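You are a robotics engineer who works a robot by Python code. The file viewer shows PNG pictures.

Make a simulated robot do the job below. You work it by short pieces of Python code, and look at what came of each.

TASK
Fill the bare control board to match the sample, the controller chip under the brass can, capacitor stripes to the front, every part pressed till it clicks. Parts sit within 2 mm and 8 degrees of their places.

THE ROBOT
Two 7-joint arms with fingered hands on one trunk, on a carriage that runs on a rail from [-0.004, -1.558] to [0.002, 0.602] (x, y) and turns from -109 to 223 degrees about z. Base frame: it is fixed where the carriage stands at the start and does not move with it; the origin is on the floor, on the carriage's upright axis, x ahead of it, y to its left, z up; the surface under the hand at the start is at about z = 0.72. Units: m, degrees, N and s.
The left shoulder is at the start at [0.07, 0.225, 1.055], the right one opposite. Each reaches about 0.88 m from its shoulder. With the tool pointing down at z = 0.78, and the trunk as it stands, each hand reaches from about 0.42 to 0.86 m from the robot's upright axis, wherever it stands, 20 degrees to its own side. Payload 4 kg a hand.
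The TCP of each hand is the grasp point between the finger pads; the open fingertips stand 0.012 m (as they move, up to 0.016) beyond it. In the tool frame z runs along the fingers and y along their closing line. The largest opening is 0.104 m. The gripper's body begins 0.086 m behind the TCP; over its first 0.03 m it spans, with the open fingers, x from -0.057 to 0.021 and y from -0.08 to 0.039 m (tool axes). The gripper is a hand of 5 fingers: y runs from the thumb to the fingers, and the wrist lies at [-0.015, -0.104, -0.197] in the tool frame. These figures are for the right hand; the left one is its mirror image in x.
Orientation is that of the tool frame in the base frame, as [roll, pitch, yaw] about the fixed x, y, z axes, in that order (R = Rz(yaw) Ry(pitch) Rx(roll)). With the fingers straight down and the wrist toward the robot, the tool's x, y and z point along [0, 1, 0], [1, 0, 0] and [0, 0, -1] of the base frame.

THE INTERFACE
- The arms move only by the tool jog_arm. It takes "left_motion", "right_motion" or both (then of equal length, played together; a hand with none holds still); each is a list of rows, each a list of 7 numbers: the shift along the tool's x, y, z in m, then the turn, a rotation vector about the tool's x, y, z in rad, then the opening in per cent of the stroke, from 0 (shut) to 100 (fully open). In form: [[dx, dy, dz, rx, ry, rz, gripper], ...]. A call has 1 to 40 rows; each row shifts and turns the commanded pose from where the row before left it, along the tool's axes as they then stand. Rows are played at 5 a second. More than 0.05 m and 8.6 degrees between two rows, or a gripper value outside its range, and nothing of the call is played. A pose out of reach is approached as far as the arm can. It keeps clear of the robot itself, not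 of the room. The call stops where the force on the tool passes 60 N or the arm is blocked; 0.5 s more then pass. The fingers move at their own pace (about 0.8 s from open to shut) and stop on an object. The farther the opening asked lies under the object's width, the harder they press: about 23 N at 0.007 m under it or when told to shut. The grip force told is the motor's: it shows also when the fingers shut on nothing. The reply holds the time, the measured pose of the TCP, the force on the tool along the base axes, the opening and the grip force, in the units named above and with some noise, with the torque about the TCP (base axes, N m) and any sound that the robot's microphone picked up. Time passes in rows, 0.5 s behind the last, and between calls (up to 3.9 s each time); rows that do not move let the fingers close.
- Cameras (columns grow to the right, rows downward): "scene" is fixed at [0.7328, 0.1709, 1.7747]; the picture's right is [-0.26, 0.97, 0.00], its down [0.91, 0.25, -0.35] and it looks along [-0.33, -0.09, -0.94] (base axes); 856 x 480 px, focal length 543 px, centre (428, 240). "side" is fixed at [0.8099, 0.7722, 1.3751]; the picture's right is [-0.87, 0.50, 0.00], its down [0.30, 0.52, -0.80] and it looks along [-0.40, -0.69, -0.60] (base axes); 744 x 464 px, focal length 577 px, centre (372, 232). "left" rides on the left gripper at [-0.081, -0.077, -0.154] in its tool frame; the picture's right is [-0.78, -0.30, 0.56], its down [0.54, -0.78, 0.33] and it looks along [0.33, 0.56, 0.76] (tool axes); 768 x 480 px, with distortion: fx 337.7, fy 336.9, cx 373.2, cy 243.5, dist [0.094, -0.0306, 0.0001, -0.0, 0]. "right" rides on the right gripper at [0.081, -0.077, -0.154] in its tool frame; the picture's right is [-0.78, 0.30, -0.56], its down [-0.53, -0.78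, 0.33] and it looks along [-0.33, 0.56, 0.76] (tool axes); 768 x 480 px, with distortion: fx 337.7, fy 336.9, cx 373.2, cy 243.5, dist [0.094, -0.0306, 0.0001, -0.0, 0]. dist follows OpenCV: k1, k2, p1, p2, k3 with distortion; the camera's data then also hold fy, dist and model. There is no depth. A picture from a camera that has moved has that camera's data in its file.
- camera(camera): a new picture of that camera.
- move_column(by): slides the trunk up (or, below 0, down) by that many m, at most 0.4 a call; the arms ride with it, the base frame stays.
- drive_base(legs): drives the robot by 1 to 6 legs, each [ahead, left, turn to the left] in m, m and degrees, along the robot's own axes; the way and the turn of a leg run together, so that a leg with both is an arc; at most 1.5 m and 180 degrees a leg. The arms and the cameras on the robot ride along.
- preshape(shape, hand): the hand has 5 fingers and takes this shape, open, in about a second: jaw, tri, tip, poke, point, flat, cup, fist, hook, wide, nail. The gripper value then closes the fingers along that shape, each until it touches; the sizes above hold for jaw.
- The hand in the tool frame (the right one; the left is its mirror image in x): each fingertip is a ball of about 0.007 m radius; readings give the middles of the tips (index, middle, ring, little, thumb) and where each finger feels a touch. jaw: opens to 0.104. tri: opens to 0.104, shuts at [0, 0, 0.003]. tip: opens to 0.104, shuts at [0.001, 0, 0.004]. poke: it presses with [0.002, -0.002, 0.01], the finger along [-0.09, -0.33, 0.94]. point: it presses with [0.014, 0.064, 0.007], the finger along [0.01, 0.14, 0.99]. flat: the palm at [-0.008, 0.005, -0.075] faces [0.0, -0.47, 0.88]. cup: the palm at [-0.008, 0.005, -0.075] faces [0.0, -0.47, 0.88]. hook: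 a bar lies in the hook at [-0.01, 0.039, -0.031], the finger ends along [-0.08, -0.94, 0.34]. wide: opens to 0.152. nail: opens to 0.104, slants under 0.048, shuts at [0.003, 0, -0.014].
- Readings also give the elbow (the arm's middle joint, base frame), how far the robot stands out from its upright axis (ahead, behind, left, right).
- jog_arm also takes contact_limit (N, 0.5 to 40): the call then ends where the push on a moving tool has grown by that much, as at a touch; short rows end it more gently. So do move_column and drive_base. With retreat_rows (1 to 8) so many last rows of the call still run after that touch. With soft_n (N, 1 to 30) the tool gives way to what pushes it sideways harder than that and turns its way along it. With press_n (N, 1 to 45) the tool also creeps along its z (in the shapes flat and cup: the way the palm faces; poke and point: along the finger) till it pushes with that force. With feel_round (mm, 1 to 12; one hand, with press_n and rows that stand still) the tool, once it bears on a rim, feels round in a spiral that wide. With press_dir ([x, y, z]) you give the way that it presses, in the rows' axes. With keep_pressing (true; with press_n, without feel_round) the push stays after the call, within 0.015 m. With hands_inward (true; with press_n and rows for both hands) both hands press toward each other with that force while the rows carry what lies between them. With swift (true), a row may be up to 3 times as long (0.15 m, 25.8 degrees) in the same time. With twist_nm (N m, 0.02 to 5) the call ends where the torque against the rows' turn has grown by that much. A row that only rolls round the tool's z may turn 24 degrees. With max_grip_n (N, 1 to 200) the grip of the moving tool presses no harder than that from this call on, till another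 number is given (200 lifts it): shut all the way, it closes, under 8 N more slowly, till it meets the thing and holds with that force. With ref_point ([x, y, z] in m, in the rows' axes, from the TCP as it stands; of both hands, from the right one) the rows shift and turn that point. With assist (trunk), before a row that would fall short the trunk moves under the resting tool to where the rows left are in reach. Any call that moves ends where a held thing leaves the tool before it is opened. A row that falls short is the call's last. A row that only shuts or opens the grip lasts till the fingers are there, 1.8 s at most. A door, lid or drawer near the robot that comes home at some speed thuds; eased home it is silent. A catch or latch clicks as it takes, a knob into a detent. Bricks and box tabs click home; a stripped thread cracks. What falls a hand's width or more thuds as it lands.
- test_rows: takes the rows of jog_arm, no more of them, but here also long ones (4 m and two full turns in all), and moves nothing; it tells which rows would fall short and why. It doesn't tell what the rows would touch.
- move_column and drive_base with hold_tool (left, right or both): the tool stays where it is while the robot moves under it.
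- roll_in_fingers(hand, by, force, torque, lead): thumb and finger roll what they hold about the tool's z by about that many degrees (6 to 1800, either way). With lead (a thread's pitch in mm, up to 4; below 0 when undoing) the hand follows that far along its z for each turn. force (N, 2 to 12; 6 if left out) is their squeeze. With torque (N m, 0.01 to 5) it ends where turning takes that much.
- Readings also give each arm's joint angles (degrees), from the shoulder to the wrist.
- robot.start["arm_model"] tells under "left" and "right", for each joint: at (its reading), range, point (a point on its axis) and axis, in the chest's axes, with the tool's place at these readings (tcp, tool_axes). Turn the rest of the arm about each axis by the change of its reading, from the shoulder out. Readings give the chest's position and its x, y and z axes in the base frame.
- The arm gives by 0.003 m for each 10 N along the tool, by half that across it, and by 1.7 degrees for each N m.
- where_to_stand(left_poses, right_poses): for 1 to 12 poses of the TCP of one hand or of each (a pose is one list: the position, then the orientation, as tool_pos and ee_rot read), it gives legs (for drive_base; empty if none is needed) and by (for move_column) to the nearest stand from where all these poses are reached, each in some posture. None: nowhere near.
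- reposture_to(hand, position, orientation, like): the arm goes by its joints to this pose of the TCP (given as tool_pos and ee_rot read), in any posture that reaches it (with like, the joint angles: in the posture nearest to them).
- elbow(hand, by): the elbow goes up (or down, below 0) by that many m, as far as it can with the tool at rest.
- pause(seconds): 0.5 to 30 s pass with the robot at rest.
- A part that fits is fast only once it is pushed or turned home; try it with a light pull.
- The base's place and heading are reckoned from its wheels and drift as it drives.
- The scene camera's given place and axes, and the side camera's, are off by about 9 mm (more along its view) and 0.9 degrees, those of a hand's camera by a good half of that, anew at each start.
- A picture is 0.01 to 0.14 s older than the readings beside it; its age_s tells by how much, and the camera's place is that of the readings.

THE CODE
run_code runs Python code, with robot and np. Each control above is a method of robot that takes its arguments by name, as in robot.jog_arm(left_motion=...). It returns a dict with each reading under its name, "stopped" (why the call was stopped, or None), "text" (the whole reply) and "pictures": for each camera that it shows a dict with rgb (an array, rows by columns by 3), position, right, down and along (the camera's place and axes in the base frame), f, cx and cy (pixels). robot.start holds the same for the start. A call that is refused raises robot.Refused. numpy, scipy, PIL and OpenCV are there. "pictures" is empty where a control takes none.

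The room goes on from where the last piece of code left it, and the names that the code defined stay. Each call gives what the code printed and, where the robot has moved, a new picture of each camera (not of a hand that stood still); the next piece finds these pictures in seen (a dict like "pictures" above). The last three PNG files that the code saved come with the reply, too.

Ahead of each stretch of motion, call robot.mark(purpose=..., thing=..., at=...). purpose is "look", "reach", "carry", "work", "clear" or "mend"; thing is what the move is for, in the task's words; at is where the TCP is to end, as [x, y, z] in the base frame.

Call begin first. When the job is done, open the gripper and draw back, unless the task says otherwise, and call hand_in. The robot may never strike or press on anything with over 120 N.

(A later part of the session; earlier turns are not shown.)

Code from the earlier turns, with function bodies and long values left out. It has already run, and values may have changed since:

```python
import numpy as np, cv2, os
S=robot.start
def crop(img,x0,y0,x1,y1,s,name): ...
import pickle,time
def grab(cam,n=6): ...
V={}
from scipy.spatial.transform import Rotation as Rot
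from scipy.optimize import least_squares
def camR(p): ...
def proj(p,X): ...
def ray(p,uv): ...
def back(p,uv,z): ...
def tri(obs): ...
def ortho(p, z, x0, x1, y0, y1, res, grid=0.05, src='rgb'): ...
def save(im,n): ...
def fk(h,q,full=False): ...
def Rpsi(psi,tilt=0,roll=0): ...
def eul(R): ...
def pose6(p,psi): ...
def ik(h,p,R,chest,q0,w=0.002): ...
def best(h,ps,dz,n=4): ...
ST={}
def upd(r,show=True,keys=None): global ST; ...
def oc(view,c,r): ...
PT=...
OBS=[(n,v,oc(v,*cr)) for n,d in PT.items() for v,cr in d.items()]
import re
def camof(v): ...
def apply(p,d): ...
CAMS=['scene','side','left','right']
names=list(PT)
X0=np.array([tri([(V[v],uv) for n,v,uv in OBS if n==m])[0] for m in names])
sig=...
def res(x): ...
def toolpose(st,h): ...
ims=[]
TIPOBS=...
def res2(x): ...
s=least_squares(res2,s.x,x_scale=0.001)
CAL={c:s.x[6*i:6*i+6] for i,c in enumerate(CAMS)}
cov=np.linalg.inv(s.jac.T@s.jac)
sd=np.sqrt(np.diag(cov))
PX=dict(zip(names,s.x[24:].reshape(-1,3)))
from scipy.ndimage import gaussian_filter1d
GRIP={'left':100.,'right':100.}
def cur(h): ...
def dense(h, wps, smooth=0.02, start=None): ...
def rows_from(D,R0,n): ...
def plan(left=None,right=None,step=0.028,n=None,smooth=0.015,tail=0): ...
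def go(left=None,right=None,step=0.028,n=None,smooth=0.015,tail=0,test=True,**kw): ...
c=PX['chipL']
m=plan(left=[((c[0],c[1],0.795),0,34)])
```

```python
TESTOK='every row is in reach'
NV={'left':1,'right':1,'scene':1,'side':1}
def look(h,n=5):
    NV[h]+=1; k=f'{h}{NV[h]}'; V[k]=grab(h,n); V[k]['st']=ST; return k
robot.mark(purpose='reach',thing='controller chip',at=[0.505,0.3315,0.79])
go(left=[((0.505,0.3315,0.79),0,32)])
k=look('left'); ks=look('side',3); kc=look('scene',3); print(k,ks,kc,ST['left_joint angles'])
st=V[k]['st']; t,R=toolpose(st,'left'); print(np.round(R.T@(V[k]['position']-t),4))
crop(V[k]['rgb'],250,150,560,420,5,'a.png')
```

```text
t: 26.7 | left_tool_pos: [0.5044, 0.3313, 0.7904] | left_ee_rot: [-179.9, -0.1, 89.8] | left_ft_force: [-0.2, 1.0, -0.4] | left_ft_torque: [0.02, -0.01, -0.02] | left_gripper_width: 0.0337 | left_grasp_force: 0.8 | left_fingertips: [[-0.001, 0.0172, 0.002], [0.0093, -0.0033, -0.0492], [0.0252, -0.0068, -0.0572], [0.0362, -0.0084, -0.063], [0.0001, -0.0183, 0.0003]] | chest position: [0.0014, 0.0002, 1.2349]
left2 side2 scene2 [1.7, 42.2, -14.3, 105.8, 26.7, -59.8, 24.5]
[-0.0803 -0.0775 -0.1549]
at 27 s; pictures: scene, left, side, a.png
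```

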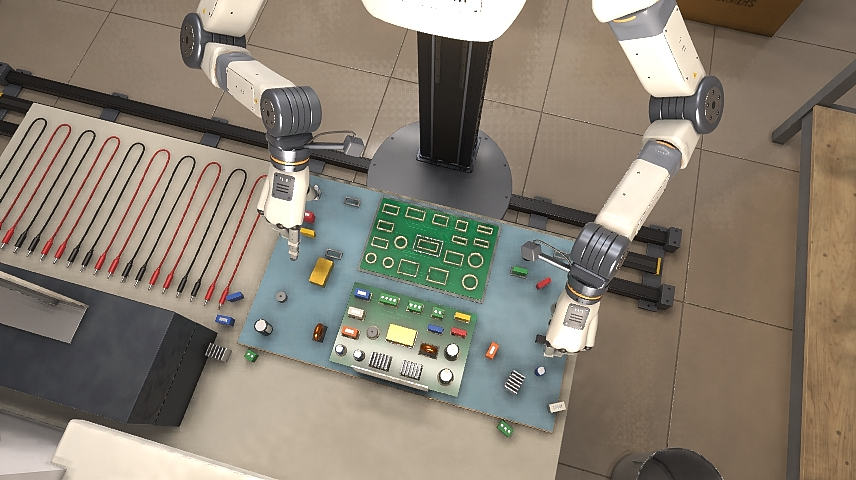

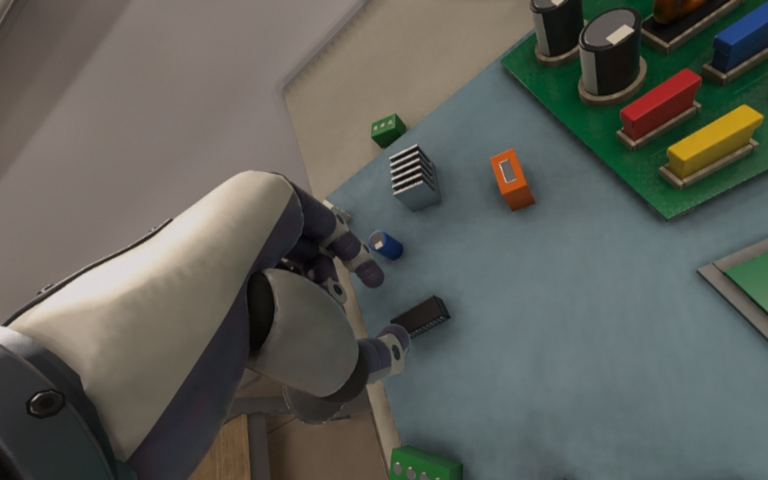

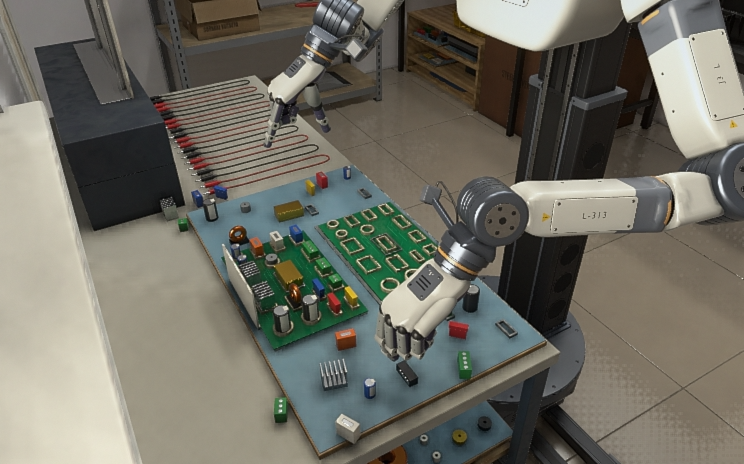

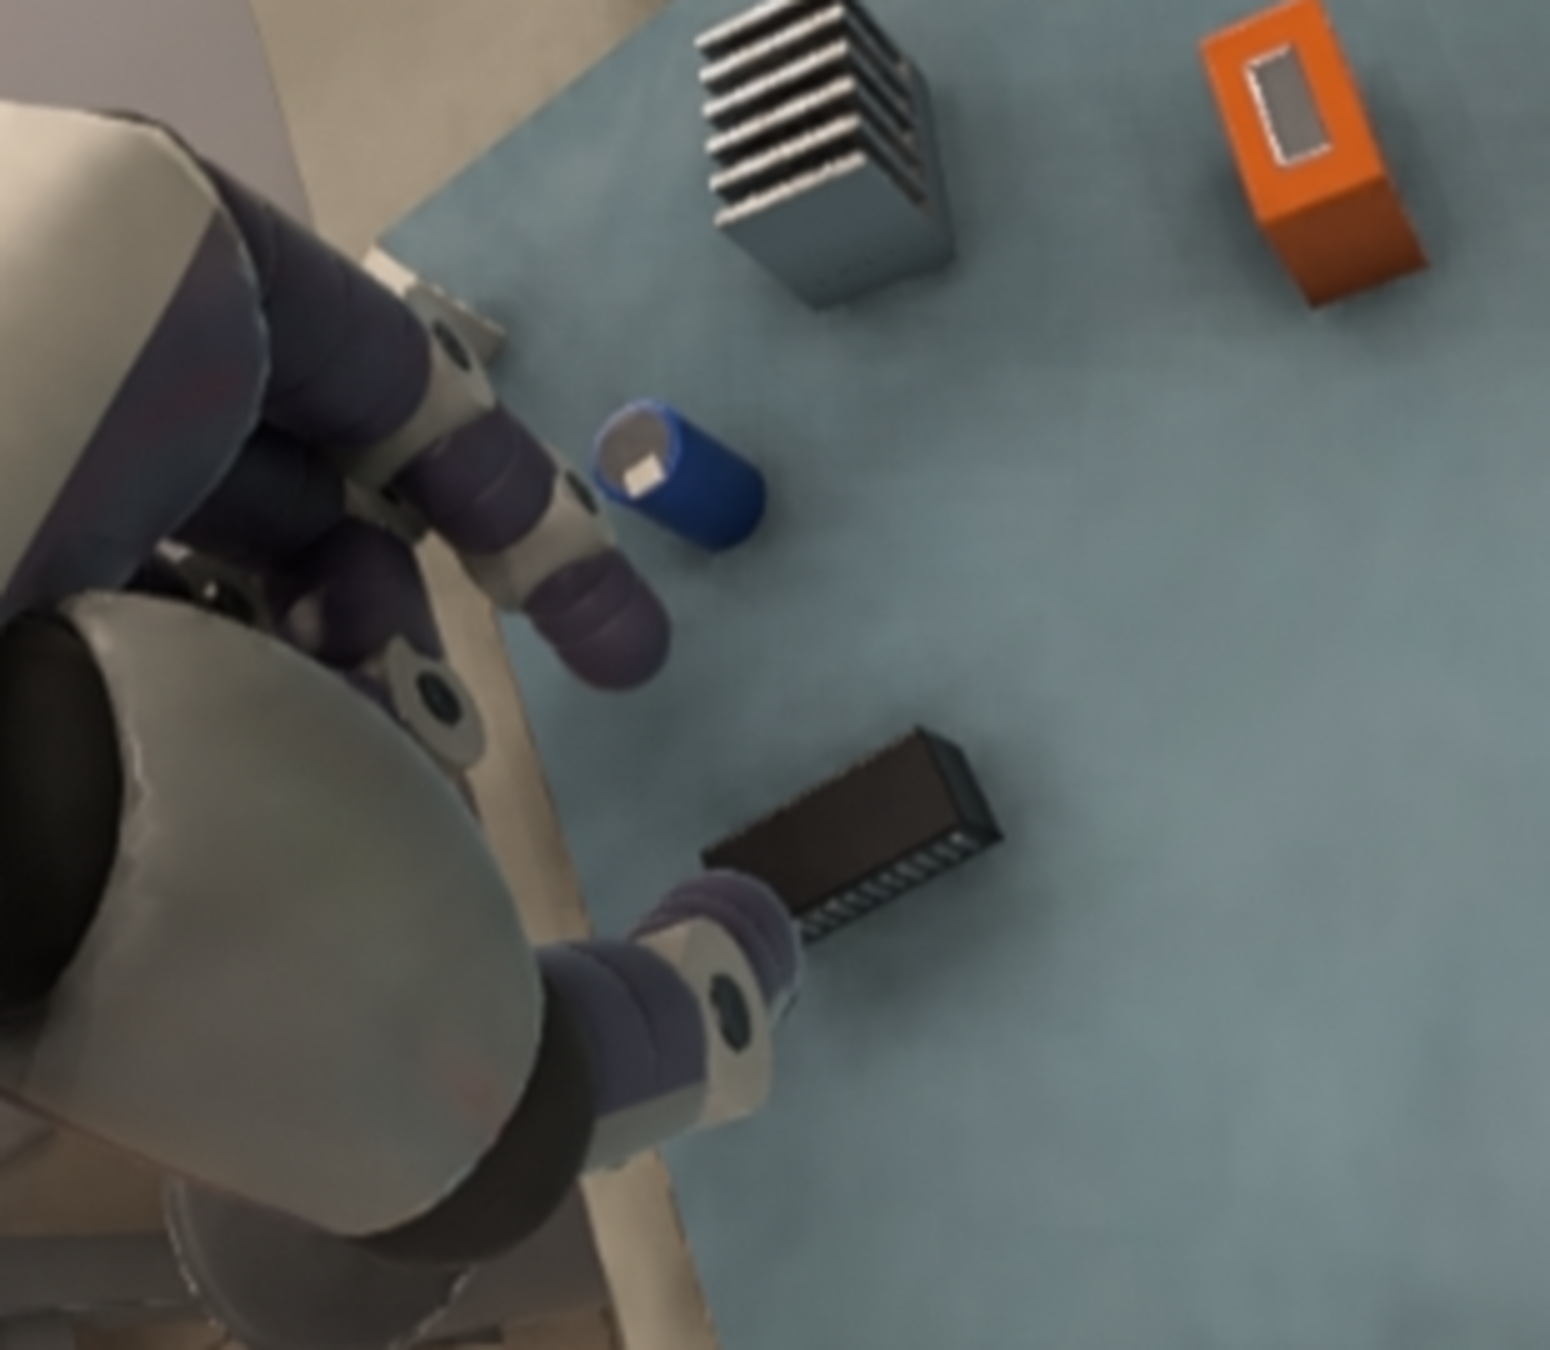

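```python
src=r'''
import scipy.sparse as sp, scipy.sparse.linalg as spl
from scipy.ndimage import map_coordinates, gaussian_filter
PAR={};PRI={};OBJ={};VIEWS={}
def par(n,v,s=None,m=None):
    if n not in PAR: PAR[n]=float(v)
    if n not in PRI or s is not None: PRI[n]=(float(v if m is None else m),s if s else 0.004)
    return n
def lin(e):
    if isinstance(e,str): return {e:1.}
    if isinstance(e,dict): return e
    if isinstance(e,(list,tuple)):
        d={}
        for t in e:
            for k,v in lin(t).items(): d[k]=d.get(k,0)+v
        return d
    return {1:float(e)}
def ev(d): return sum(v*(1 if k==1 else PAR[k]) for k,v in d.items())
def obj(n,kind,F,mode='all',solid=True,part=None,w=1.):
    OBJ[n]=dict(kind=kind,F=[lin(f) for f in F],mode=mode,solid=solid,part=part,w=w)
def vals(n): return np.array([ev(f) for f in OBJ[n]['F']])
def world(F,U):
    c,s=np.cos(F[...,3]),np.sin(F[...,3]); a=U[...,0]*F[...,4]/2; b=U[...,1]*F[...,5]/2
    return np.stack([F[...,0]+c*a-s*b,F[...,1]+s*a+c*b,F[...,2]+U[...,2]*F[...,6]],-1)
def camd(v): 
    c=camof(v); return np.array([PAR[f'{c}.m{i}']+PAR.get(f'{v}.v{i}',0) for i in range(6)])
def cam(v): return apply(V[v],camd(v))
def handmask(v):
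    h=camof(v); M=np.zeros(V[v]['rgb'].shape[:2],np.uint8); st=V[v].get('st',S); p=cam(v)
    def hull(cs):
        pts=np.vstack([np.c_[x+r*np.cos(np.linspace(0,6.3,24)),y+r*np.sin(np.linspace(0,6.3,24))] for x,y,r in cs]); cv2.fillConvexPoly(M,cv2.convexHull(pts.astype(np.int32)),1)
    if h in('left','right'):
        t,R=toolpose(st,h); ft=np.array(st[h+'_fingertips']); uv=proj(p,t+ft@R.T); sg=1 if h=='left' else -1
        X=lambda x,y,r:(x,y,r) if h=='left' else (754-x,y-14,r+4)
        hull([X(255,215,52),X(0,330,15),X(0,480,5),X(190,480,5),X(290,300,20)])
        a=np.array(X(300,335,0)[:2]); b=uv[4]
        hull([X(295,325,60),(*(a*.4+b*.6+[-sg*5,16]),38)]); hull([(*(a*.4+b*.6+[-sg*5,16]),30),(*(b+[-sg*3,14]),22),(*b,18)])
        hull([X(290,208,30),(*uv[0],13.5)]); hull([X(300,250,25),X(335,290,16)])
        if st[h+'_shape']!='tip':
            for i in (1,2,3): hull([X(280,220,30),(*uv[i],14)])
    else:
        for hh in('left','right'):
            t,R=toolpose(st,hh); sx=1 if hh=='right' else -1
            C=lambda x,r:(*proj(p,x),p['f']*r/max(0.05,(x-p['position'])@p['along']))
            T=lambda x,y,z:t+R@np.array([sx*x,y,z]); W=T(-.015,-.104,-.197); ft=np.array(st[hh+'_fingertips'])
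            hull([C(W,.06),C(T(-.018,-.0,-.085),.052)]); hull([C(W,.06),C(np.array(st[hh+'_elbow']),.07)]); hull([C(W,.02),C(T(.081,-.077,-.165),.03)])
            hull([C(T(-.02,.02,-.045),.03),C(T(-.018,0,-.085),.045)])
            for i in range(5): hull([C(t+R@ft[i],.011),C(T(ft[i,0]*sx,-.045 if i==4 else .035,-.06),.022)])
    return M
def addview(v,skip=(),st=0.0003,sr=0.0004,w=1.,only=None):
    for i in range(6):
        if camof(v) in('left','right'): par(f'{v}.v{i}',0,st if i<3 else sr)
    im=V[v]['f32'] if 'f32' in V[v] else V[v]['rgb'].astype(np.float32)
    VIEWS[v]=dict(skip=set(skip)|set(GONE),w=w,only=only,im=gaussian_filter(im,(0.5,0.5,0)),mask=handmask(v),placed=set(PLACED))
GONE=set();PLACED=set()
def samples(kind,F,mode,C,pxm):
    # unit coords, tangent, outward hint; C camera centre in same frame as F
    c,s=np.cos(F[3]),np.sin(F[3]); d=C-np.array([F[0],F[1],F[2]]); lc=np.array([c*d[0]+s*d[1],-s*d[0]+c*d[1],d[2]])
    U=[];T=[];step=2.5*pxm; L,W,H=F[4:7]
    def seg(a,b,ln):
        m=min(0.3,1.6*pxm/ln); n=int(min(40,max(1,ln*(1-2*m)/step))); t=(m+(1-2*m)*(np.arange(n)+.5)/n)[:,None]; a=np.array(a,float);b=np.array(b,float)
        U.append(a+(b-a)*t); T.append(np.tile(b-a,(n,1)))
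    if kind=='box':
        vis={(0,1):lc[0]>L/2,(0,-1):lc[0]<-L/2,(1,1):lc[1]>W/2,(1,-1):lc[1]<-W/2}
        for sg in(1,-1):
            if 'notop' not in mode:
                seg((sg,-sg,1),(sg,sg,1),W); seg((sg,sg,1),(-sg,sg,1),L)
            if mode in('all','notop'):
                if vis[(0,sg)]: seg((sg,-1,0),(sg,1,0),W)
                if vis[(1,sg)]: seg((-1,sg,0),(1,sg,0),L)
            if mode in('all','notop','nobot') and H>3*pxm:
                for s2 in(1,-1):
                    if vis[(0,sg)] or vis[(1,s2)]: seg((sg,s2,0),(sg,s2,1),H)
    else:
        n=max(12,int(np.pi*L/step)); th=np.arange(n)*2*np.pi/n; cs,sn=np.cos(th),np.sin(th)
        U.append(np.c_[cs,sn,np.ones(n)]); T.append(np.c_[-sn,cs,np.zeros(n)])
        rr=np.hypot(*lc[:2])
        if rr>L*0.7 and mode in('all','nobot'):
            a0=np.arctan2(lc[1],lc[0]); da=np.arccos(L/2/rr); m=np.cos(th-a0)>np.cos(da)+0.1
            if mode=='all': U.append(np.c_[cs,sn,np.zeros(n)][m]); T.append(np.c_[-sn,cs,np.zeros(n)][m])
            for a in(a0+da,a0-da): seg((np.cos(a),np.sin(a),0),(np.cos(a),np.sin(a),1),H)
    return np.vstack(U),np.vstack(T)
def hidden(X,C,kind,F,grow=0.):
    c,s=np.cos(F[3]),np.sin(F[3]); R=np.array([[c,s,0],[-s,c,0],[0,0,1]]); o=np.array([F[0],F[1],F[2]+F[6]/2]); hs=F[4:7]/2+grow
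    a=(X-o)@R.T/hs; b=R@(C-o)/hs; d=b-a; d[np.abs(d)<1e-9]=1e-9
    t1=(-1-a)/d; t2=(1-a)/d; lo=np.minimum(t1,t2); hi=np.maximum(t1,t2)
    if kind=='cyl':
        A=(d[:,:2]**2).sum(1); B=(a[:,:2]*d[:,:2]).sum(1); Cc=(a[:,:2]**2).sum(1)-1; q=B*B-A*Cc; sq=np.sqrt(np.maximum(q,0))
        lo[:,0]=lo[:,1]=np.where(q>0,(-B-sq)/A,9); hi[:,0]=hi[:,1]=(-B+sq)/A
    l=lo.max(1);h=hi.min(1); return (h>np.maximum(l,0)+1e-4)&(l<1)&(h>0.004)
def findedge(im,uv,nrm,rad,sign=None):
    ts=np.arange(-rad-1,rad+1.01,0.25); tg=np.c_[-nrm[:,1],nrm[:,0]]; prof=0
    for o in(-.8,0,.8):
        P=uv[:,None]+nrm[:,None]*ts[None,:,None]+o*tg[:,None]
        prof=prof+np.stack([map_coordinates(im[...,k],[P[...,1],P[...,0]],order=1,mode='nearest') for k in range(3)],-1)/3
    g=(prof[:,4:]-prof[:,:-4]); ts=ts[2:-2]
    G=np.linalg.norm(g,axis=-1) if sign is None else np.maximum(0,sign*(g@np.array([1.1,.2,.4])))
    G=gaussian_filter1d(G,1.0,axis=1,mode='nearest')
    pk=np.zeros_like(G,bool); pk[:,1:-1]=(G[:,1:-1]>=G[:,:-2])&(G[:,1:-1]>G[:,2:])
    sc=np.where(pk,np.sqrt(G)*np.exp(-.5*(ts/rad)**2*1.5),0); i=np.clip(sc.argmax(1),1,len(ts)-2); r=np.arange(len(uv))
    a,b,c=G[r,i-1],G[r,i],G[r,i+1]; off=ts[i]+0.25*0.5*(a-c)/np.minimum(a-2*b+c,-1e-6)
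    return off,np.where(sc.max(1)>0,b,0)
def active(v):
    I=VIEWS[v]; return [n for n,o in OBJ.items() if not(o['part'] in I['skip'] or n in I['skip']) and not(n.startswith('B_') and n[2:].split('.')[0] not in I['placed'])]
def assoc(v,rad):
    p=cam(v); I=VIEWS[v]; C=p['position']; Hh,Ww=I['mask'].shape; act=active(v); FF={n:vals(n) for n in act}; out=[]
    for n in act:
        o=OBJ[n]; F=FF[n]
        if o['mode']=='none' or (I['only'] and not I['only'](n)): continue
        dep=(F[:3]-C)@p['along']
        if F[4]<0.1:
            if dep<0.05: continue
            u=proj(p,F[:3])
            if not(-40<u[0]<Ww+40 and -40<u[1]<Hh+40): continue
        pxm=np.linalg.norm(F[:3]-C)/p['f']
        U,T=samples(o['kind'],F,o['mode'] if o['mode'] not in('rimo','rimi') else 'top',C,pxm)
        X=world(F,U); uv=proj(p,X); tg=proj(p,world(F,U+1e-3*T))-uv; tg/=np.linalg.norm(tg,axis=1,keepdims=True)+1e-12; nr=np.c_[tg[:,1],-tg[:,0]]
        if o['mode'] in('rimo','rimi'):
            inn=proj(p,world(F,U*[.99,.99,1]))-uv; nr*=np.sign((inn*nr).sum(1))[:,None]*(1 if o['mode']=='rimo' else -1)
        dd=(X-C)@p['along']; ok=(dd>0.55*np.linalg.norm(X-C,axis=1))&(uv[:,0]>4)&(uv[:,0]<Ww-5)&(uv[:,1]>4)&(uv[:,1]<Hh-5)
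        ok[ok]&=I['mask'][uv[ok,1].astype(int),uv[ok,0].astype(int)]==0
        if not ok.any(): continue
        U,X,uv,nr=U[ok],X[ok],uv[ok],nr[ok]; ok=np.ones(len(U),bool)
        for m in act:
            if m!=n and OBJ[m]['solid'] and (F[4]>0.1 or np.hypot(*(FF[m][:2]-F[:2]))<0.13):
                same=OBJ[m]['part'] is not None and OBJ[m]['part']==o['part']
                ok&=~hidden(X,C,OBJ[m]['kind'],FF[m],-0.0003 if same or FF[m][2]+FF[m][6]<F[2]+1e-4 else 0.0007)
        if not ok.any(): continue
        U,uv,nr=U[ok],uv[ok],nr[ok]
        off,G=findedge(I['im'],uv,nr,rad,1 if o['mode'] in('rimo','rimi') else None); ok=G>7
        if ok.any(): out.append(dict(n=n,U=U[ok],q=(uv+nr*off[:,None])[ok],nr=nr[ok],w=np.minimum(1,G[ok]/22)*o['w']*I['w']*min(1,np.sqrt(40/ok.sum())),off=off[ok]))
    return out
AS={};EXTRA=[]
def solve(views=None,rads=(2.5,1.5,1.2),free=None,reassoc=None,verbose=True):
    global COV,KEYS
    views=views or list(VIEWS); keys=[k for k in PAR if free is None or free(k)]; ix={k:i for i,k in enumerate(keys)}; N=len(keys)
    for rad in rads:
        for v in views:
            if reassoc is None or v in reassoc or v not in AS: AS[v]=assoc(v,rad)
        for it in range(2):
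            H=np.diag([1/PRI[k][1]**2 for k in keys]); g=np.array([(PAR[k]-PRI[k][0])/PRI[k][1]**2 for k in keys]); stat={}
            for v in views:
                A=[a for a in AS[v] if a['n'] in OBJ]
                if not A: continue
                F=np.vstack([np.tile(vals(a['n']),(len(a['U']),1)) for a in A]); U,q,nr=[np.vstack([a[k] for a in A]) for k in('U','q','nr')]; w=np.concatenate([a['w'] for a in A])
                d=camd(v); p=apply(V[v],d); X=world(F,U); f=lambda p,X:((proj(p,X)-q)*nr).sum(1); r=f(p,X); e=1e-6
                JF=np.stack([(f(p,world(F+e*np.eye(7)[k],U))-r)/e for k in range(7)],1); JC=np.stack([(f(apply(V[v],d+e*np.eye(6)[k]),X)-r)/e for k in range(6)],1)
                J=np.zeros((len(r),N)); i0=0
                for a in A:
                    sl=slice(i0,i0+len(a['U'])); i0=sl.stop
                    for k,fd in enumerate(OBJ[a['n']]['F']):
                        for nm,cf in fd.items():
                            if nm in ix: J[sl,ix[nm]]+=cf*JF[sl,k]
                for k in range(6):
                    for nm in(f'{camof(v)}.m{k}',f'{v}.v{k}'):
                        if nm in ix: J[:,ix[nm]]+=JC[:,k]
                W=w**2/0.6**2/(1+(r/(0.3*rad))**2); u=np.flatnonzero(np.abs(J).sum(0)); Ju=J[:,u]; H[np.ix_(u,u)]+=Ju.T@(Ju*W[:,None]); g[u]+=Ju.T@(W*r); stat[v]=(len(r),round(float(np.median(np.abs(r))),2))
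            for fn,ks in EXTRA:
                ks=[k for k in ks if k in ix]; r=np.atleast_1d(fn()); Jx=[]
                for k in ks: PAR[k]+=1e-6; Jx.append((np.atleast_1d(fn())-r)/1e-6); PAR[k]-=1e-6
                if ks: Jx=np.array(Jx).T; u=[ix[k] for k in ks]; H[np.ix_(u,u)]+=Jx.T@Jx; g[u]+=Jx.T@r
            dx=-np.linalg.solve(H,g)
            for k,x in zip(keys,dx): PAR[k]+=x
    COV=np.linalg.inv(H); KEYS=ix
    if verbose: print(stat)
def show(*pre,sc=1000):
    print('; '.join(f"{k}={(np.degrees(PAR[k]) if k.endswith('.a') else PAR[k]*sc):.1f}"+(f"~{np.sqrt(COV[KEYS[k],KEYS[k]])*(57.3 if k.endswith('.a') else sc):.1f}" if k in KEYS else '') for p in pre for k in PAR if k.startswith(p)))
def overlay(v,box,s,name=None,p=None):
    x0,y0,x1,y1=box; im=cv2.resize(V[v]['rgb'][y0:y1,x0:x1],None,fx=s,fy=s,interpolation=cv2.INTER_CUBIC); p=cam(v)
    cs,_=cv2.findContours(VIEWS[v]['mask'],cv2.RETR_LIST,cv2.CHAIN_APPROX_SIMPLE)
    for c in cs: cv2.polylines(im,[((c[:,0]-[x0,y0]+.5)*s).astype(np.int32)],True,(255,255,0),1)
    for a in AS[v]:
        if a['n'] not in OBJ: continue
        uv=proj(p,world(vals(a['n']),a['U'])); r=np.abs(((uv-a['q'])*a['nr']).sum(1))
        for u,e in zip(uv,r): cv2.circle(im,tuple(np.round(((u-[x0,y0]+.5)*s-.5)*16).astype(int)),int(16*(1 if s<4 else 1.5)),(0,255,255) if e<0.6 else (255,0,255),-1,cv2.LINE_AA,4)
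    if name: save(im,name)
    return im
'''
open('model.py','w').write(src); exec(src)
for c in CAMS:
    for i in range(6): par(f'{c}.m{i}',CAL[c][i],sig[c][i]*1.5,0)
ZM=par('z.mat',0.738,0.01); ZT=par('z.table',0.728,0.01); ZB=par('z.board',0.746,0.01); ZS=par('z.sample',0.745,0.01); par('rim.h',0.005,0.002); par('rim.t',0.002,0.001)
par('board.a',np.pi/2,0.02); par('s.dx',0.1885,0.003); par('s.dy',0.0,0.003)
DIM=dict(relay=(.030,.015,.025),fuse=(.026,.009,.022),t2=(.019,.016,.020),t3=(.027,.016,.020),t4=(.036,.016,.020),hs=(.036,.026,.030),chip=(.036,.015,.012),can=(.052,.031,.020),tor=(.032,.020,.005),lcap=(.024,.024,.040),scap=(.016,.016,.026),buz=(.019,.019,.016))
CYL=('lcap','scap','buz')
for t,d in DIM.items():
    par(f'{t}.L',d[0],.002); par(f'{t}.H',d[2],.003); par(f'{t}.gl',0.002,.0015)
    if t not in CYL: par(f'{t}.W',d[1],.002); par(f'{t}.gw',0.002,.0015)
par('fuse.L2',.029,.002); par('fuse.W2',.010,.002); par('fuse.H1',.016,.003); par('canrim.h',0.004,0.002)
def fromscene(c,r,z): return back(apply(V['scene1'],CAL['scene']),oc('scene1',c,r),z)
SOCK=dict(lcapB=('lcap',494,592),lcapA=('lcap',494,687),hs1=('hs',626,584),hs2=('hs',748,584),sc1=('scap',832,585),sc2=('scap',905,585),tor=('tor',581,673),orange=('relay',888,659),white=('relay',888,735),bluer=('relay',888,812),yellow=('fuse',488,827),red=('fuse',488,766),bluef=('fuse',577,754),t2=('t2',585,818),t3=('t3',676,818),t4=('t4',783,818),buz=('buz',808,683),chip=('chip',696,697),can=('can',696,697))
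def addpart(n,t,x,y,z,a,part,seated=False):
    k='cyl' if t in CYL else 'box'; L=f'{t}.L'; W=L if t in CYL else f'{t}.W'; md='nobot' if seated else 'all'
    if t=='fuse':
        obj(n,k,[x,y,z,a,L,W,'fuse.H1'],'none' if seated else 'notop',part=part); obj(n+'.top',k,[x,y,[z,'fuse.H1'],a,'fuse.L2','fuse.W2',{'fuse.H':1,'fuse.H1':-1}],'nobot',part=part)
    elif t=='tor':
        obj(n,k,[x,y,z,a,L,W,'tor.H'],'none' if seated else 'all',part=part); obj(n+'.ring',k,[x,y,[z,'tor.H'],a,0.034,0.011,0.032],'none',part=part)
    else: obj(n,k,[x,y,z,a,L,W,f'{t}.H'],md,part=part,w=0.5 if t=='hs' else 1)
for n,(t,c,r) in SOCK.items():
    X=fromscene(c,r,0.7513); m='chip' if n=='can' else n; x=par(f'k_{m}.x',X[0]); y=par(f'k_{m}.y',X[1]); k='cyl' if t in CYL else 'box'
    L=[f'{t}.L',f'{t}.gl']; W=L if t in CYL else [f'{t}.W',f'{t}.gw']; h='canrim.h' if t=='can' else 'rim.h'
    obj('ki_'+n,k,[x,y,ZB,'board.a',L,W,h],'rimi',False); obj('ko_'+n,k,[x,y,ZB,'board.a',[L,{'rim.t':2}],[W,{'rim.t':2}],h],'rimo',False)
    if t!='chip': addpart('S_'+n,t,[x,'s.dx'],[y,'s.dy'],ZS,'board.a','S_'+n,True)
    addpart('B_'+n,t,x,y,ZB,'board.a','B_'+n,True)
LOOSE=dict(white=('relay',70,212,-59,ZM),hsL=('hs',240,262,-13,ZM),scL=('scap',153,324,0,ZM),orange=('relay',347,353,-13,ZM),chip=('chip',158,442,90,ZM),t4=('t4',93,604,57,ZM),red=('fuse',208,666,-43,ZM),lcapL=('lcap',288,791,0,ZM),greenf=('fuse',311,691,90,ZM),t3=('t3',239,89,62,ZT),tor=('tor',1003,243,0,ZM),lcapR=('lcap',1238,211,0,ZM),buz=('buz',1203,340,0,ZM),can=('can',1083,481,-4,ZM),yellow=('fuse',1193,626,90,ZM),redr=('relay',1226,697,90,ZM),scR=('scap',1225,821,0,ZM),bluef=('fuse',1381,293,-55,ZT),bluer=('relay',1385,195,90,ZT),hsR=('hs',1365,72,90,ZT),t2=('t2',1234,93,72,ZT))
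for n,(t,c,r,a,z) in LOOSE.items():
    X=fromscene(c,r,PAR[z]+DIM[t][2]); addpart('P_'+n,t,par(f'p_{n}.x',X[0]),par(f'p_{n}.y',X[1]),z,0. if t in CYL else par(f'p_{n}.a',np.radians(a),0.15),n)
obj('sboard','box',[par('sb.x',0.5695),par('sb.y',0.071),[ZS,-0.002],'board.a',par('b.L',.248),par('b.W',.158),0.002],'top',False)
obj('bboard','box',[['sb.x',{'s.dx':-1}],['sb.y',{'s.dy':-1}],[ZB,-0.002],'board.a','b.L','b.W',0.002],'top',False)
obj('sign','box',[0.648,0.072,ZS,np.pi/2,0.145,0.003,0.055],'none')
obj('mat','box',[par('mat.x',0.477),par('mat.y',0.072),[ZM,-.01],par('mat.a',np.pi/2,0.02),par('mat.L',.608),par('mat.W',.377),0.01],'top',True,w=0.7)
for n,(c,r) in dict(g1=(1055,562),g2=(1055,803),g3=(159,800)).items():
    X=fromscene(c,r,0.7417); F=[par(n+'.x',X[0]),par(n+'.y',X[1]),ZM,'mat.a']; par('g.L',.029,.002);par('g.W',.012,.002);par('g.h',.004,.002)
    obj('i'+n,'box',F+['g.L','g.W','g.h'],'rimi',False,w=.6); obj('o'+n,'box',F+[['g.L',{'rim.t':2}],['g.W',{'rim.t':2}],'g.h'],'rimo',False,w=.6)
def tipobs(v,i,uv,s=2.):
    h=camof(v); st=V[v]['st']; t,R=toolpose(st,h); X=t+R@np.array(st[h+'_fingertips'][i]); uv=np.array(uv)
    EXTRA.append((lambda:(proj(cam(v),X)-uv)/s,[f'{h}.m{k}' for k in range(6)]))
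for v,i,uv in TIPOBS: tipobs(v,i,uv,3.)
tipobs('left2',0,(250+612/5-.5,150+632/5-.5)); tipobs('left2',4,(250+728/5-.5,150+945/5-.5))
for v in ['scene1','side1','left0','right0','right1','left2']: addview(v,w=0.7 if v[0]=='s' else 1)
t0=time.time(); solve(rads=(3,2.5,2,1.5,1.2)); print(time.time()-t0)
show('left','right','scene','side'); show('z.','rim','canrim','board','s.','b.','mat.','g.'); show(*[t+'.' for t in DIM])
overlay('left2',(340,0,768,480),3,'a.png'); overlay('right1',(0,0,440,480),3,'b.png'); overlay('scene1',(195,170,595,450),4,'c.png')
```

```text
{'scene1': (1751, 0.23), 'side1': (2003, 0.27), 'left0': (681, 0.18), 'right0': (1206, 0.27), 'right1': (1214, 0.22), 'left2': (687, 0.22)}
2.779540777206421
left.m0=-3.8~0.6; left.m1=-1.0~0.6; left.m2=0.9~1.0; left.m3=-6.0~1.4; left.m4=3.1~1.3; left.m5=-0.3~1.3; left0.v0=0.2~0.3; left0.v1=0.2~0.3; left0.v2=0.2~0.3; left0.v3=-0.2~0.4; left0.v4=0.1~0.4; left0.v5=-0.0~0.4; left2.v0=-0.2~0.3; left2.v1=-0.3~0.2; left2.v2=-0.2~0.3; left2.v3=0.2~0.4; left2.v4=-0.1~0.4; left2.v5=0.0~0.4; right.m0=3.1~0.8; right.m1=7.2~0.6; right.m2=6.8~1.0; right.m3=-1.9~1.2; right.m4=-1.6~1.2; right.m5=-17.5~1.3; right0.v0=0.3~0.2; right0.v1=-0.3~0.3; right0.v2=-0.0~0.3; right0.v3=0.2~0.4; right0.v4=0.1~0.4; right0.v5=0.1~0.4; right1.v0=-0.3~0.2; right1.v1=0.3~0.3; right1.v2=0.0~0.3; right1.v3=-0.2~0.4; right1.v4=-0.1~0.4; right1.v5=-0.2~0.4; scene.m0=-5.8~2.7; scene.m1=-1.1~2.9; scene.m2=-2.1~1.3; scene.m3=-1.5~2.6; scene.m4=-2.4~2.4; scene.m5=-4.2~1.4; side.m0=6.5~1.3; side.m1=-5.6~1.4; side.m2=-2.3~1.2; side.m3=7.6~1.0; side.m4=-11.8~1.3; side.m5=5.7~1.2
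z.mat=736.1~1.2; z.table=723.7~1.2; z.board=743.5~1.2; z.sample=744.0~1.2; rim.h=6.0~0.3; rim.t=2.6~0.0; canrim.h=4.6~0.5; board.a=90.0~0.1; s.dx=189.0~0.2; s.dy=0.2~0.3; b.L=248.6~0.3; b.W=159.0~0.3; mat.x=474.8~0.6; mat.y=71.4~0.5; mat.a=90.0~0.1; mat.L=611.9~0.8; mat.W=374.0~0.6; g.L=28.0~0.3; g.W=10.3~0.2; g.h=5.3~0.5
relay.L=27.8~0.1; relay.H=25.3~0.2; relay.gl=-0.0~0.3; relay.W=14.1~0.1; relay.gw=0.8~0.1; fuse.L=25.4~0.4; fuse.H=24.2~0.2; fuse.gl=1.2~0.8; fuse.W=7.8~0.2; fuse.gw=1.3~0.5; fuse.L2=28.4~0.1; fuse.W2=9.2~0.1; fuse.H1=16.0~3.0; t2.L=18.0~0.3; t2.H=19.4~0.4; t2.gl=1.2~0.9; t2.W=16.0~0.3; t2.gw=1.3~0.9; t3.L=25.7~0.2; t3.H=19.2~0.3; t3.gl=1.4~0.9; t3.W=15.8~0.2; t3.gw=1.1~0.8; t4.L=33.9~0.2; t4.H=19.3~0.3; t4.gl=1.4~1.0; t4.W=16.1~0.1; t4.gw=0.8~0.7; hs.L=34.0~0.3; hs.H=31.1~0.3; hs.gl=0.1~0.3; hs.W=23.5~0.3; hs.gw=0.4~0.3; chip.L=35.7~0.3; chip.H=12.2~0.4; chip.gl=1.1~0.9; chip.W=14.0~0.2; chip.gw=0.3~0.4; can.L=51.4~0.2; can.H=20.1~0.2; can.gl=0.8~0.5; can.W=30.1~0.2; can.gw=0.3~0.3; tor.L=30.6~1.2; tor.H=0.5~0.6; tor.gl=1.2~1.2; tor.W=19.9~0.2; tor.gw=-0.1~0.3; lcap.L=23.9~0.1; lcap.H=41.3~0.2; lcap.gl=1.5~0.2; scap.L=14.5~0.1; scap.H=25.4~0.2; scap.gl=2.1~0.2; buz.L=19.6~0.2; buz.H=15.2~0.3; buz.gl=0.9~0.3
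at 27 s; pictures: a.png, b.png, c.png
```

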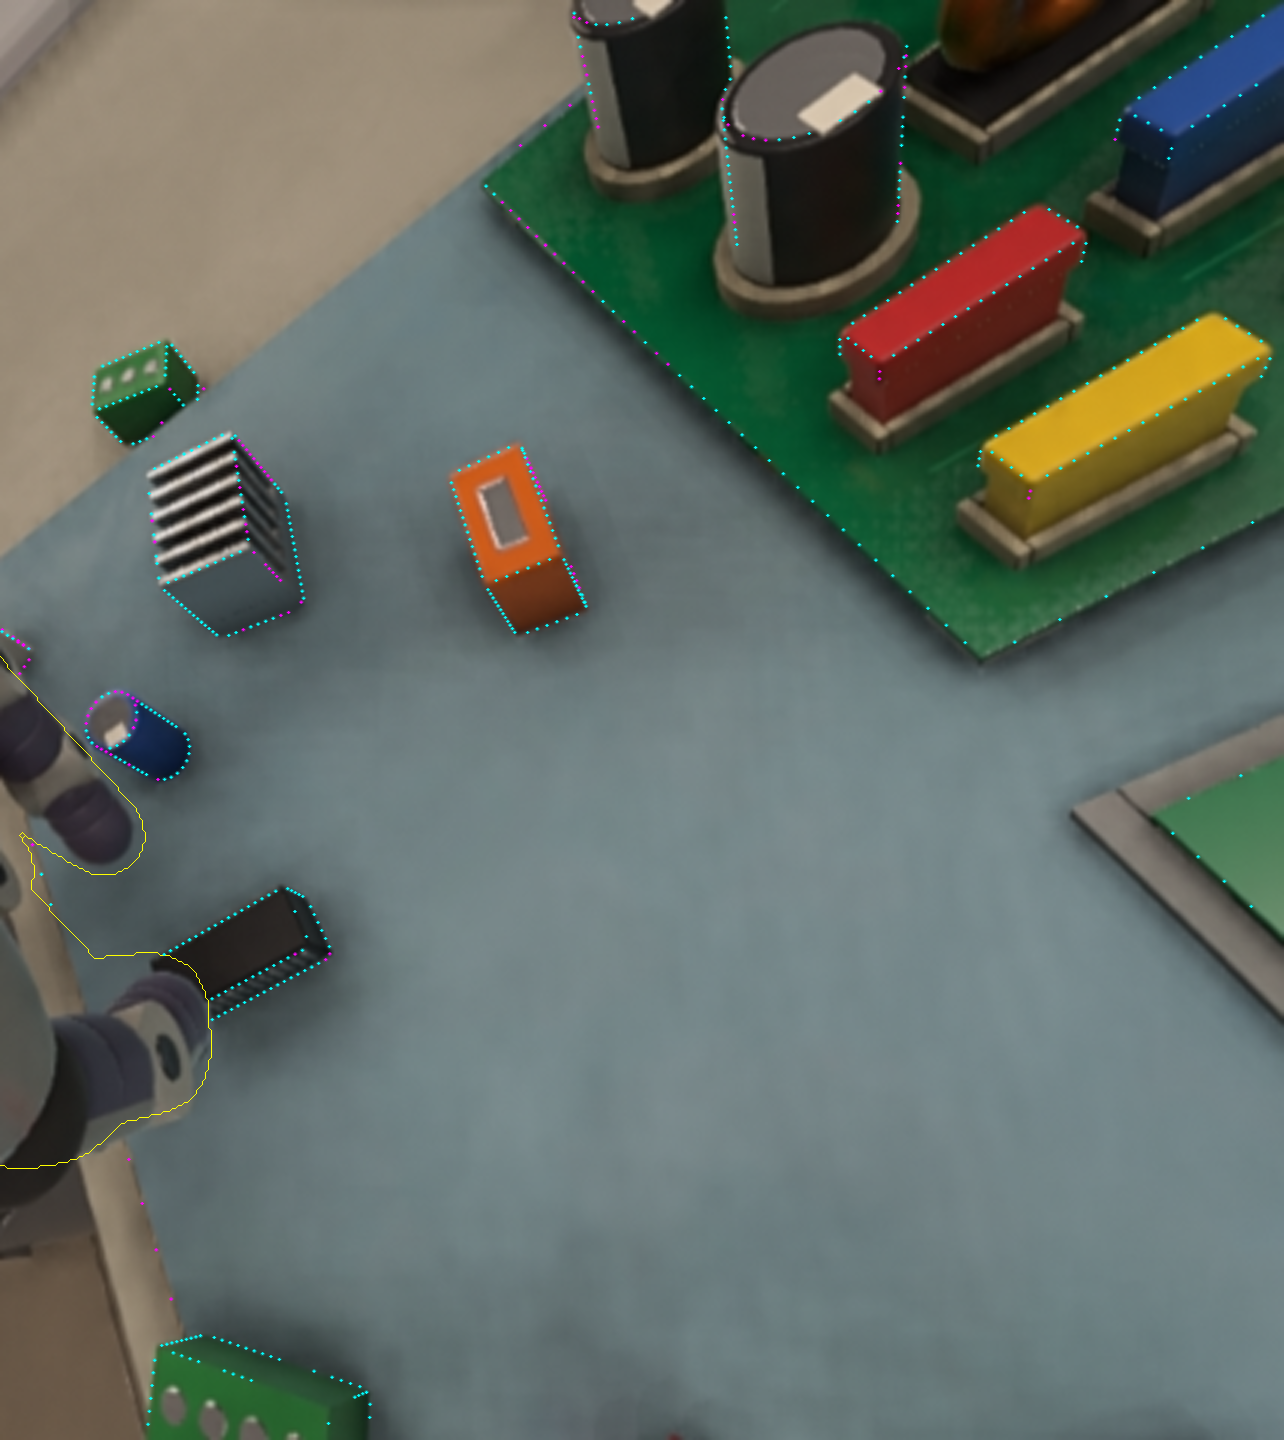

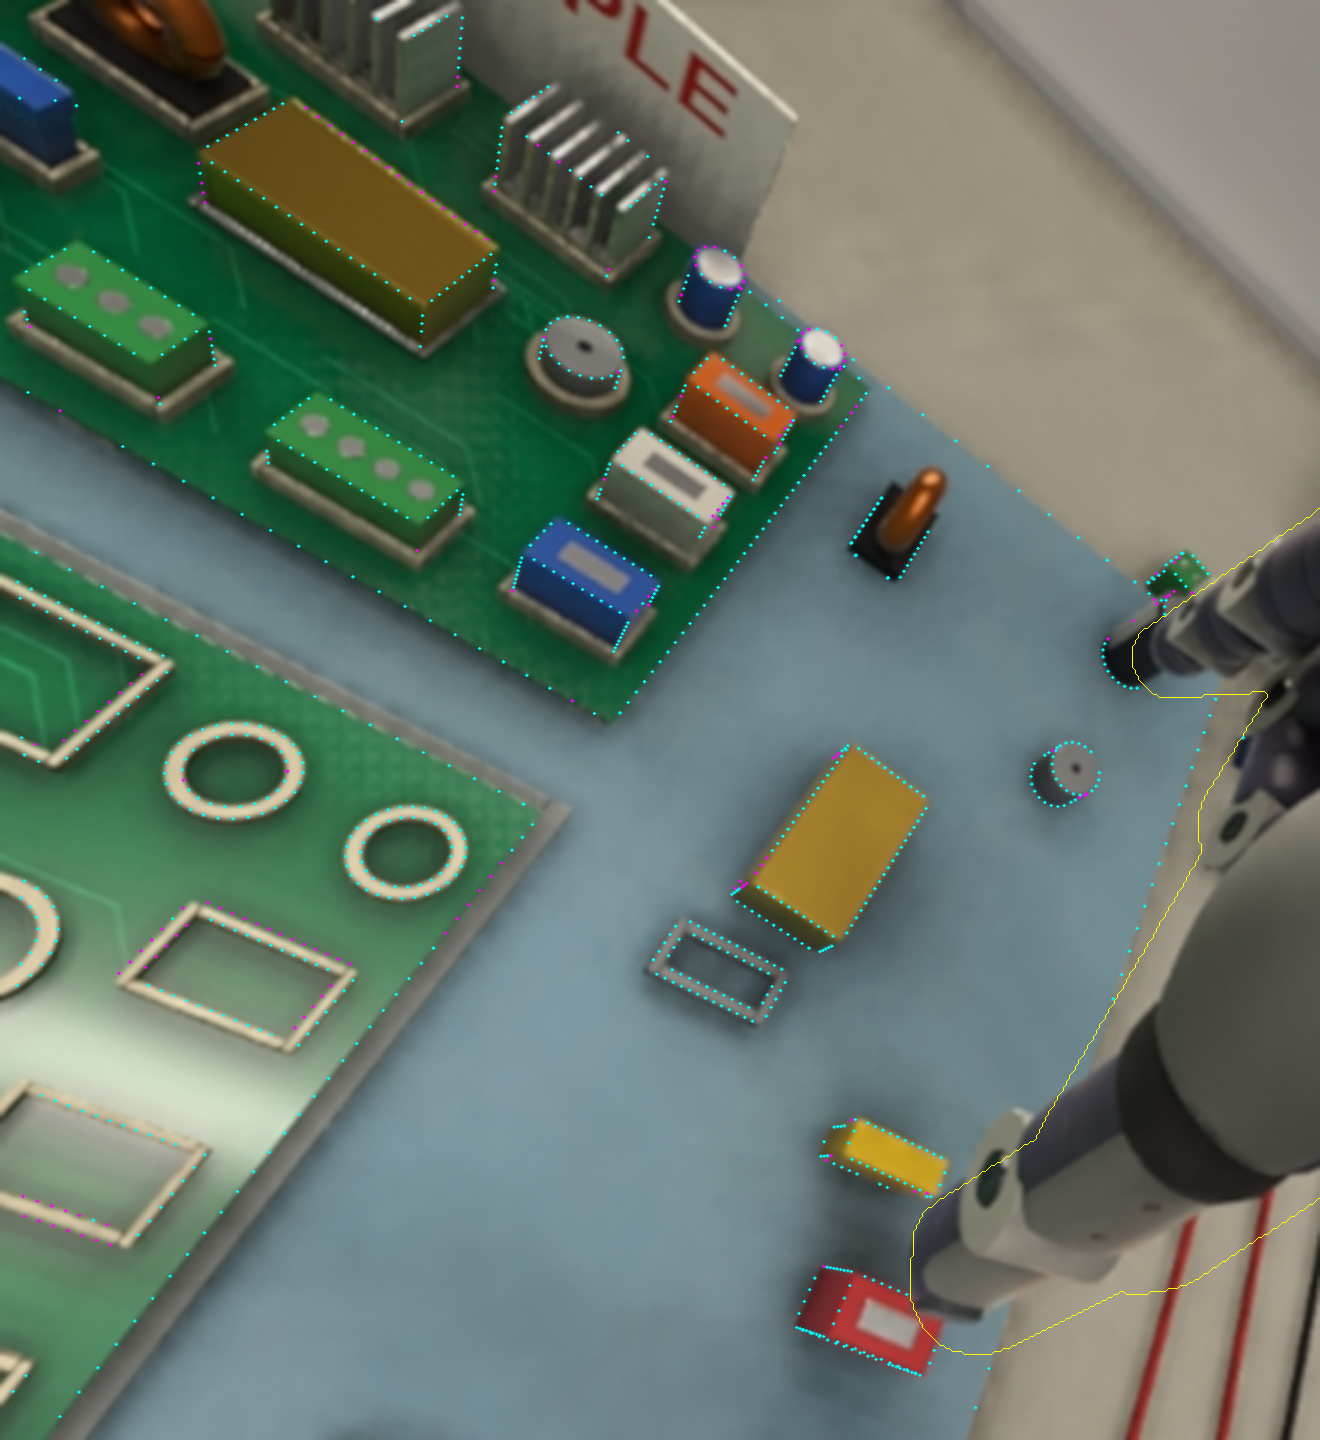

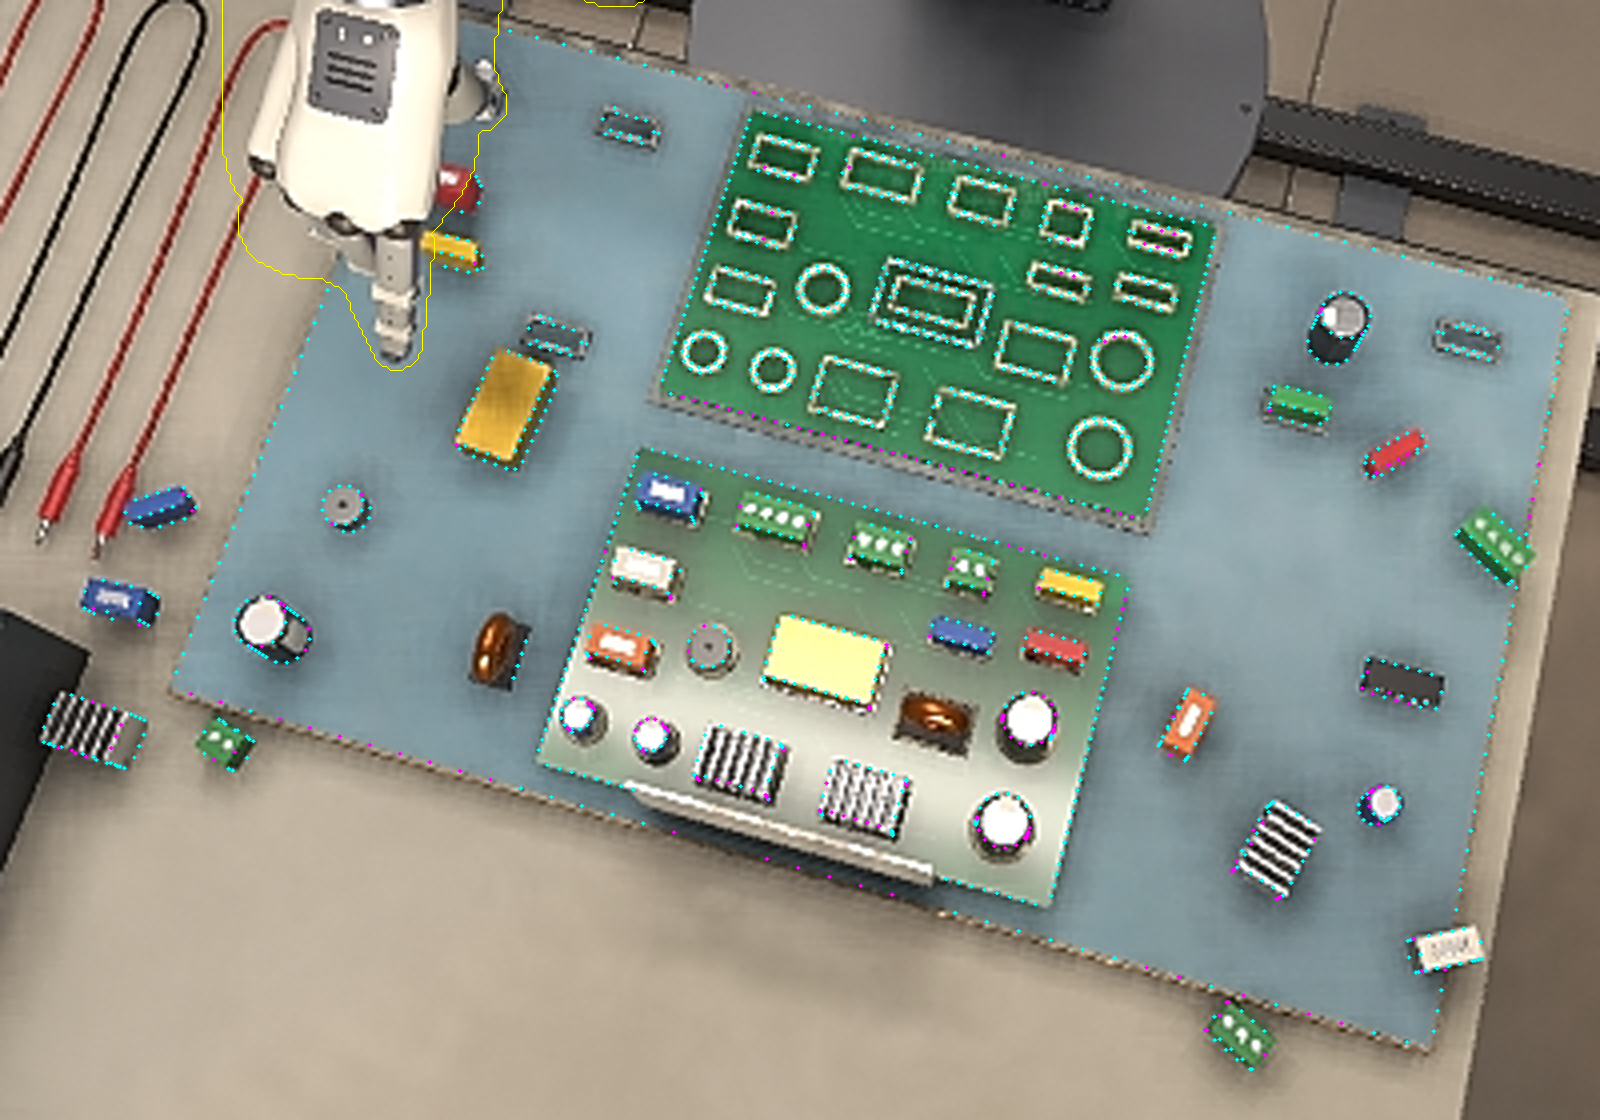

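```python
def nominal(h):
    s=1 if h=='right' else -1
    R=np.array([[-0.7756,s*0.2955,-s*0.558],[-s*0.5347,-0.777,0.332],[-s*0.3353,0.5558,0.7607]]).T; u,_,vt=np.linalg.svd(R)
    return np.array([s*0.081,-0.077,-0.1543]),u@vt
def toolcam(v,corr=True):
    h=camof(v); p=apply(V[v],np.array([PAR.get(f'{v}.v{i}',0)*corr for i in range(6)])); m,Rm=nominal(h); R=camR(p)@Rm.T
    return p['position']-R@m,R
def toolview(h):
    m,Rm=nominal(h); p=dict(V[h+'0']); p['position']=m; p['right'],p['down'],p['along']=Rm.T
    return apply(p,np.array([PAR[f'{h}.m{i}'] for i in range(6)]))
EXTRA.clear(); TIPS=[]
def tipobs(v,i,uv,s=2.):
    h=camof(v); X=np.array(V[v]['st'][h+'_fingertips'][i]); uv=np.array(uv); TIPS.append((v,i,X,uv))
    EXTRA.append((lambda:(proj(toolview(h),X)-uv)/s,[f'{h}.m{k}' for k in range(6)]))
for v,i,uv in TIPOBS: tipobs(v,i,uv,3.)
tipobs('left2',0,(250+612/5-.5,150+632/5-.5)); tipobs('left2',4,(250+728/5-.5,150+945/5-.5))
par('ring.t',0.003,0.001)
for n,(t,c,r) in SOCK.items():
    if t in CYL:
        for k in (4,5): OBJ['ko_'+n]['F'][k]=lin([f'{t}.L',f'{t}.gl',{'ring.t':2}])
PAR['tor.H']=0.005; PRI['tor.H']=(0.005,0.0007)
for c in ('left','right'):
    for i in range(6): PRI[f'{c}.m{i}']=(0,0.006 if i<3 else 0.01)
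solve(rads=(1.5,1.2))
show('left.','right.','z.','rim','ring','canrim','s.','b.','p_chip','k_chip','chip.')
for v,i,X,uv in TIPS: print(v,i,np.round(proj(toolview(camof(v)),X)-uv,1))
t,R=toolcam('left2'); print(t,eul(R),cur('left')[0])
for v in ['left0','right0','right1','left2']:
    t,R=toolcam(v,False); t2,R2=toolcam(v); a,b=toolpose(V[v].get('st',S),camof(v)); print(v,np.round((a-t)*1000,1),np.round((t2-t)*1000,1))
```

```text
{'scene1': (1754, 0.23), 'side1': (1984, 0.28), 'left0': (675, 0.18), 'right0': (1211, 0.23), 'right1': (1229, 0.19), 'left2': (705, 0.23)}
left.m0=-4.3~0.6; left.m1=-0.7~0.6; left.m2=0.9~1.1; left.m3=-6.9~1.4; left.m4=3.5~1.3; left.m5=-1.4~1.3; right.m0=3.2~0.8; right.m1=6.3~0.6; right.m2=7.0~1.0; right.m3=-2.4~1.2; right.m4=-3.0~1.3; right.m5=-19.0~1.3; z.mat=736.1~1.2; z.table=723.5~1.3; z.board=743.6~1.2; z.sample=743.9~1.2; rim.h=6.1~0.3; rim.t=2.2~0.0; ring.t=3.0~0.1; canrim.h=4.6~0.5; s.dx=189.0~0.2; s.dy=0.4~0.3; b.L=248.6~0.3; b.W=159.0~0.3; p_chip.x=504.5~0.6; p_chip.y=332.4~0.5; p_chip.a=89.8~0.5; k_chip.x=380.7~0.5; k_chip.y=66.0~0.5; chip.L=35.7~0.3; chip.H=12.3~0.4; chip.gl=1.4~0.8; chip.W=14.0~0.2; chip.gw=0.9~0.4
left1 0 [0.7 1.1]
left1 4 [-1.9  1.3]
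right1 0 [-1.9  2.3]
right1 4 [ 1.8 -1.4]
left2 0 [2.8 3.2]
left2 4 [-3.5 -1.7]
[0.5039796  0.33178549 0.79122516] [-1.79933172e+02  1.71995750e-02  8.99389738e+01] [0.5044 0.3313 0.7904]
left0 [ 0.9  0.1 -1.3] [-0.2 -0.  -0.4]
right0 [-0.3 -0.6  1.4] [ 0.3 -0.   0.2]
right1 [-2.  -1.   0.1] [-0.4  0.  -0.2]
left2 [ 0.6 -0.6 -0.5] [ 0.2 -0.1  0.4]
at 27 s; pictures: none, as the robot has not moved
```

```python
r=robot.pause(seconds=0.5); upd(r,keys='left')
k=look('left')
def tipsover(v,s=6,box=(300,220,460,380),st=None):
    h=camof(v); p=toolview(h); st=st or V[v]['st']; x0,y0,x1,y1=box; im=cv2.resize(V[v]['rgb'][y0:y1,x0:x1],None,fx=s,fy=s,interpolation=cv2.INTER_CUBIC)
    for i in [0,4]:
        c=np.array(st[h+'_fingertips'][i]); d=c-p['position']; d/=np.linalg.norm(d); a=np.cross(d,[0,0,1]); a/=np.linalg.norm(a); b=np.cross(d,a)
        th=np.linspace(0,6.283,40)[:,None]; uv=proj(p,c+0.007*(np.cos(th)*a+np.sin(th)*b))
        for u in uv: cv2.circle(im,tuple(np.int32((u-[x0,y0]+.5)*s)),1,(0,255,0),-1)
    return im
save(np.hstack([tipsover('left2'),tipsover(k)]),'a.png'); print(k,V[k]['position']-V['left2']['position'])
```

```text
t: 27.2 | left_tool_pos: [0.5041, 0.3309, 0.79] | left_ee_rot: [180.0, 0.0, 89.9] | left_ft_force: [0.0, 0.2, 0.1] | left_mean force: [-0.15, 0.15, 0.19] | left_ft_torque: [-0.04, -0.01, -0.03] | left_gripper_width: 0.0282 | left_grasp_force: 0.0 | left_fingertips: [[0.0003, 0.0231, 0.0038], [0.0087, -0.0037, -0.0466], [0.0252, -0.0076, -0.0552], [0.0364, -0.0084, -0.0617], [0.0004, -0.0233, 0.0026]] | chest position: [0.0013, 0.0002, 1.2349]
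left3 [-0.0004 -0.0003 -0.0005]
at 27 s; pictures: scene, left, side, a.png
```

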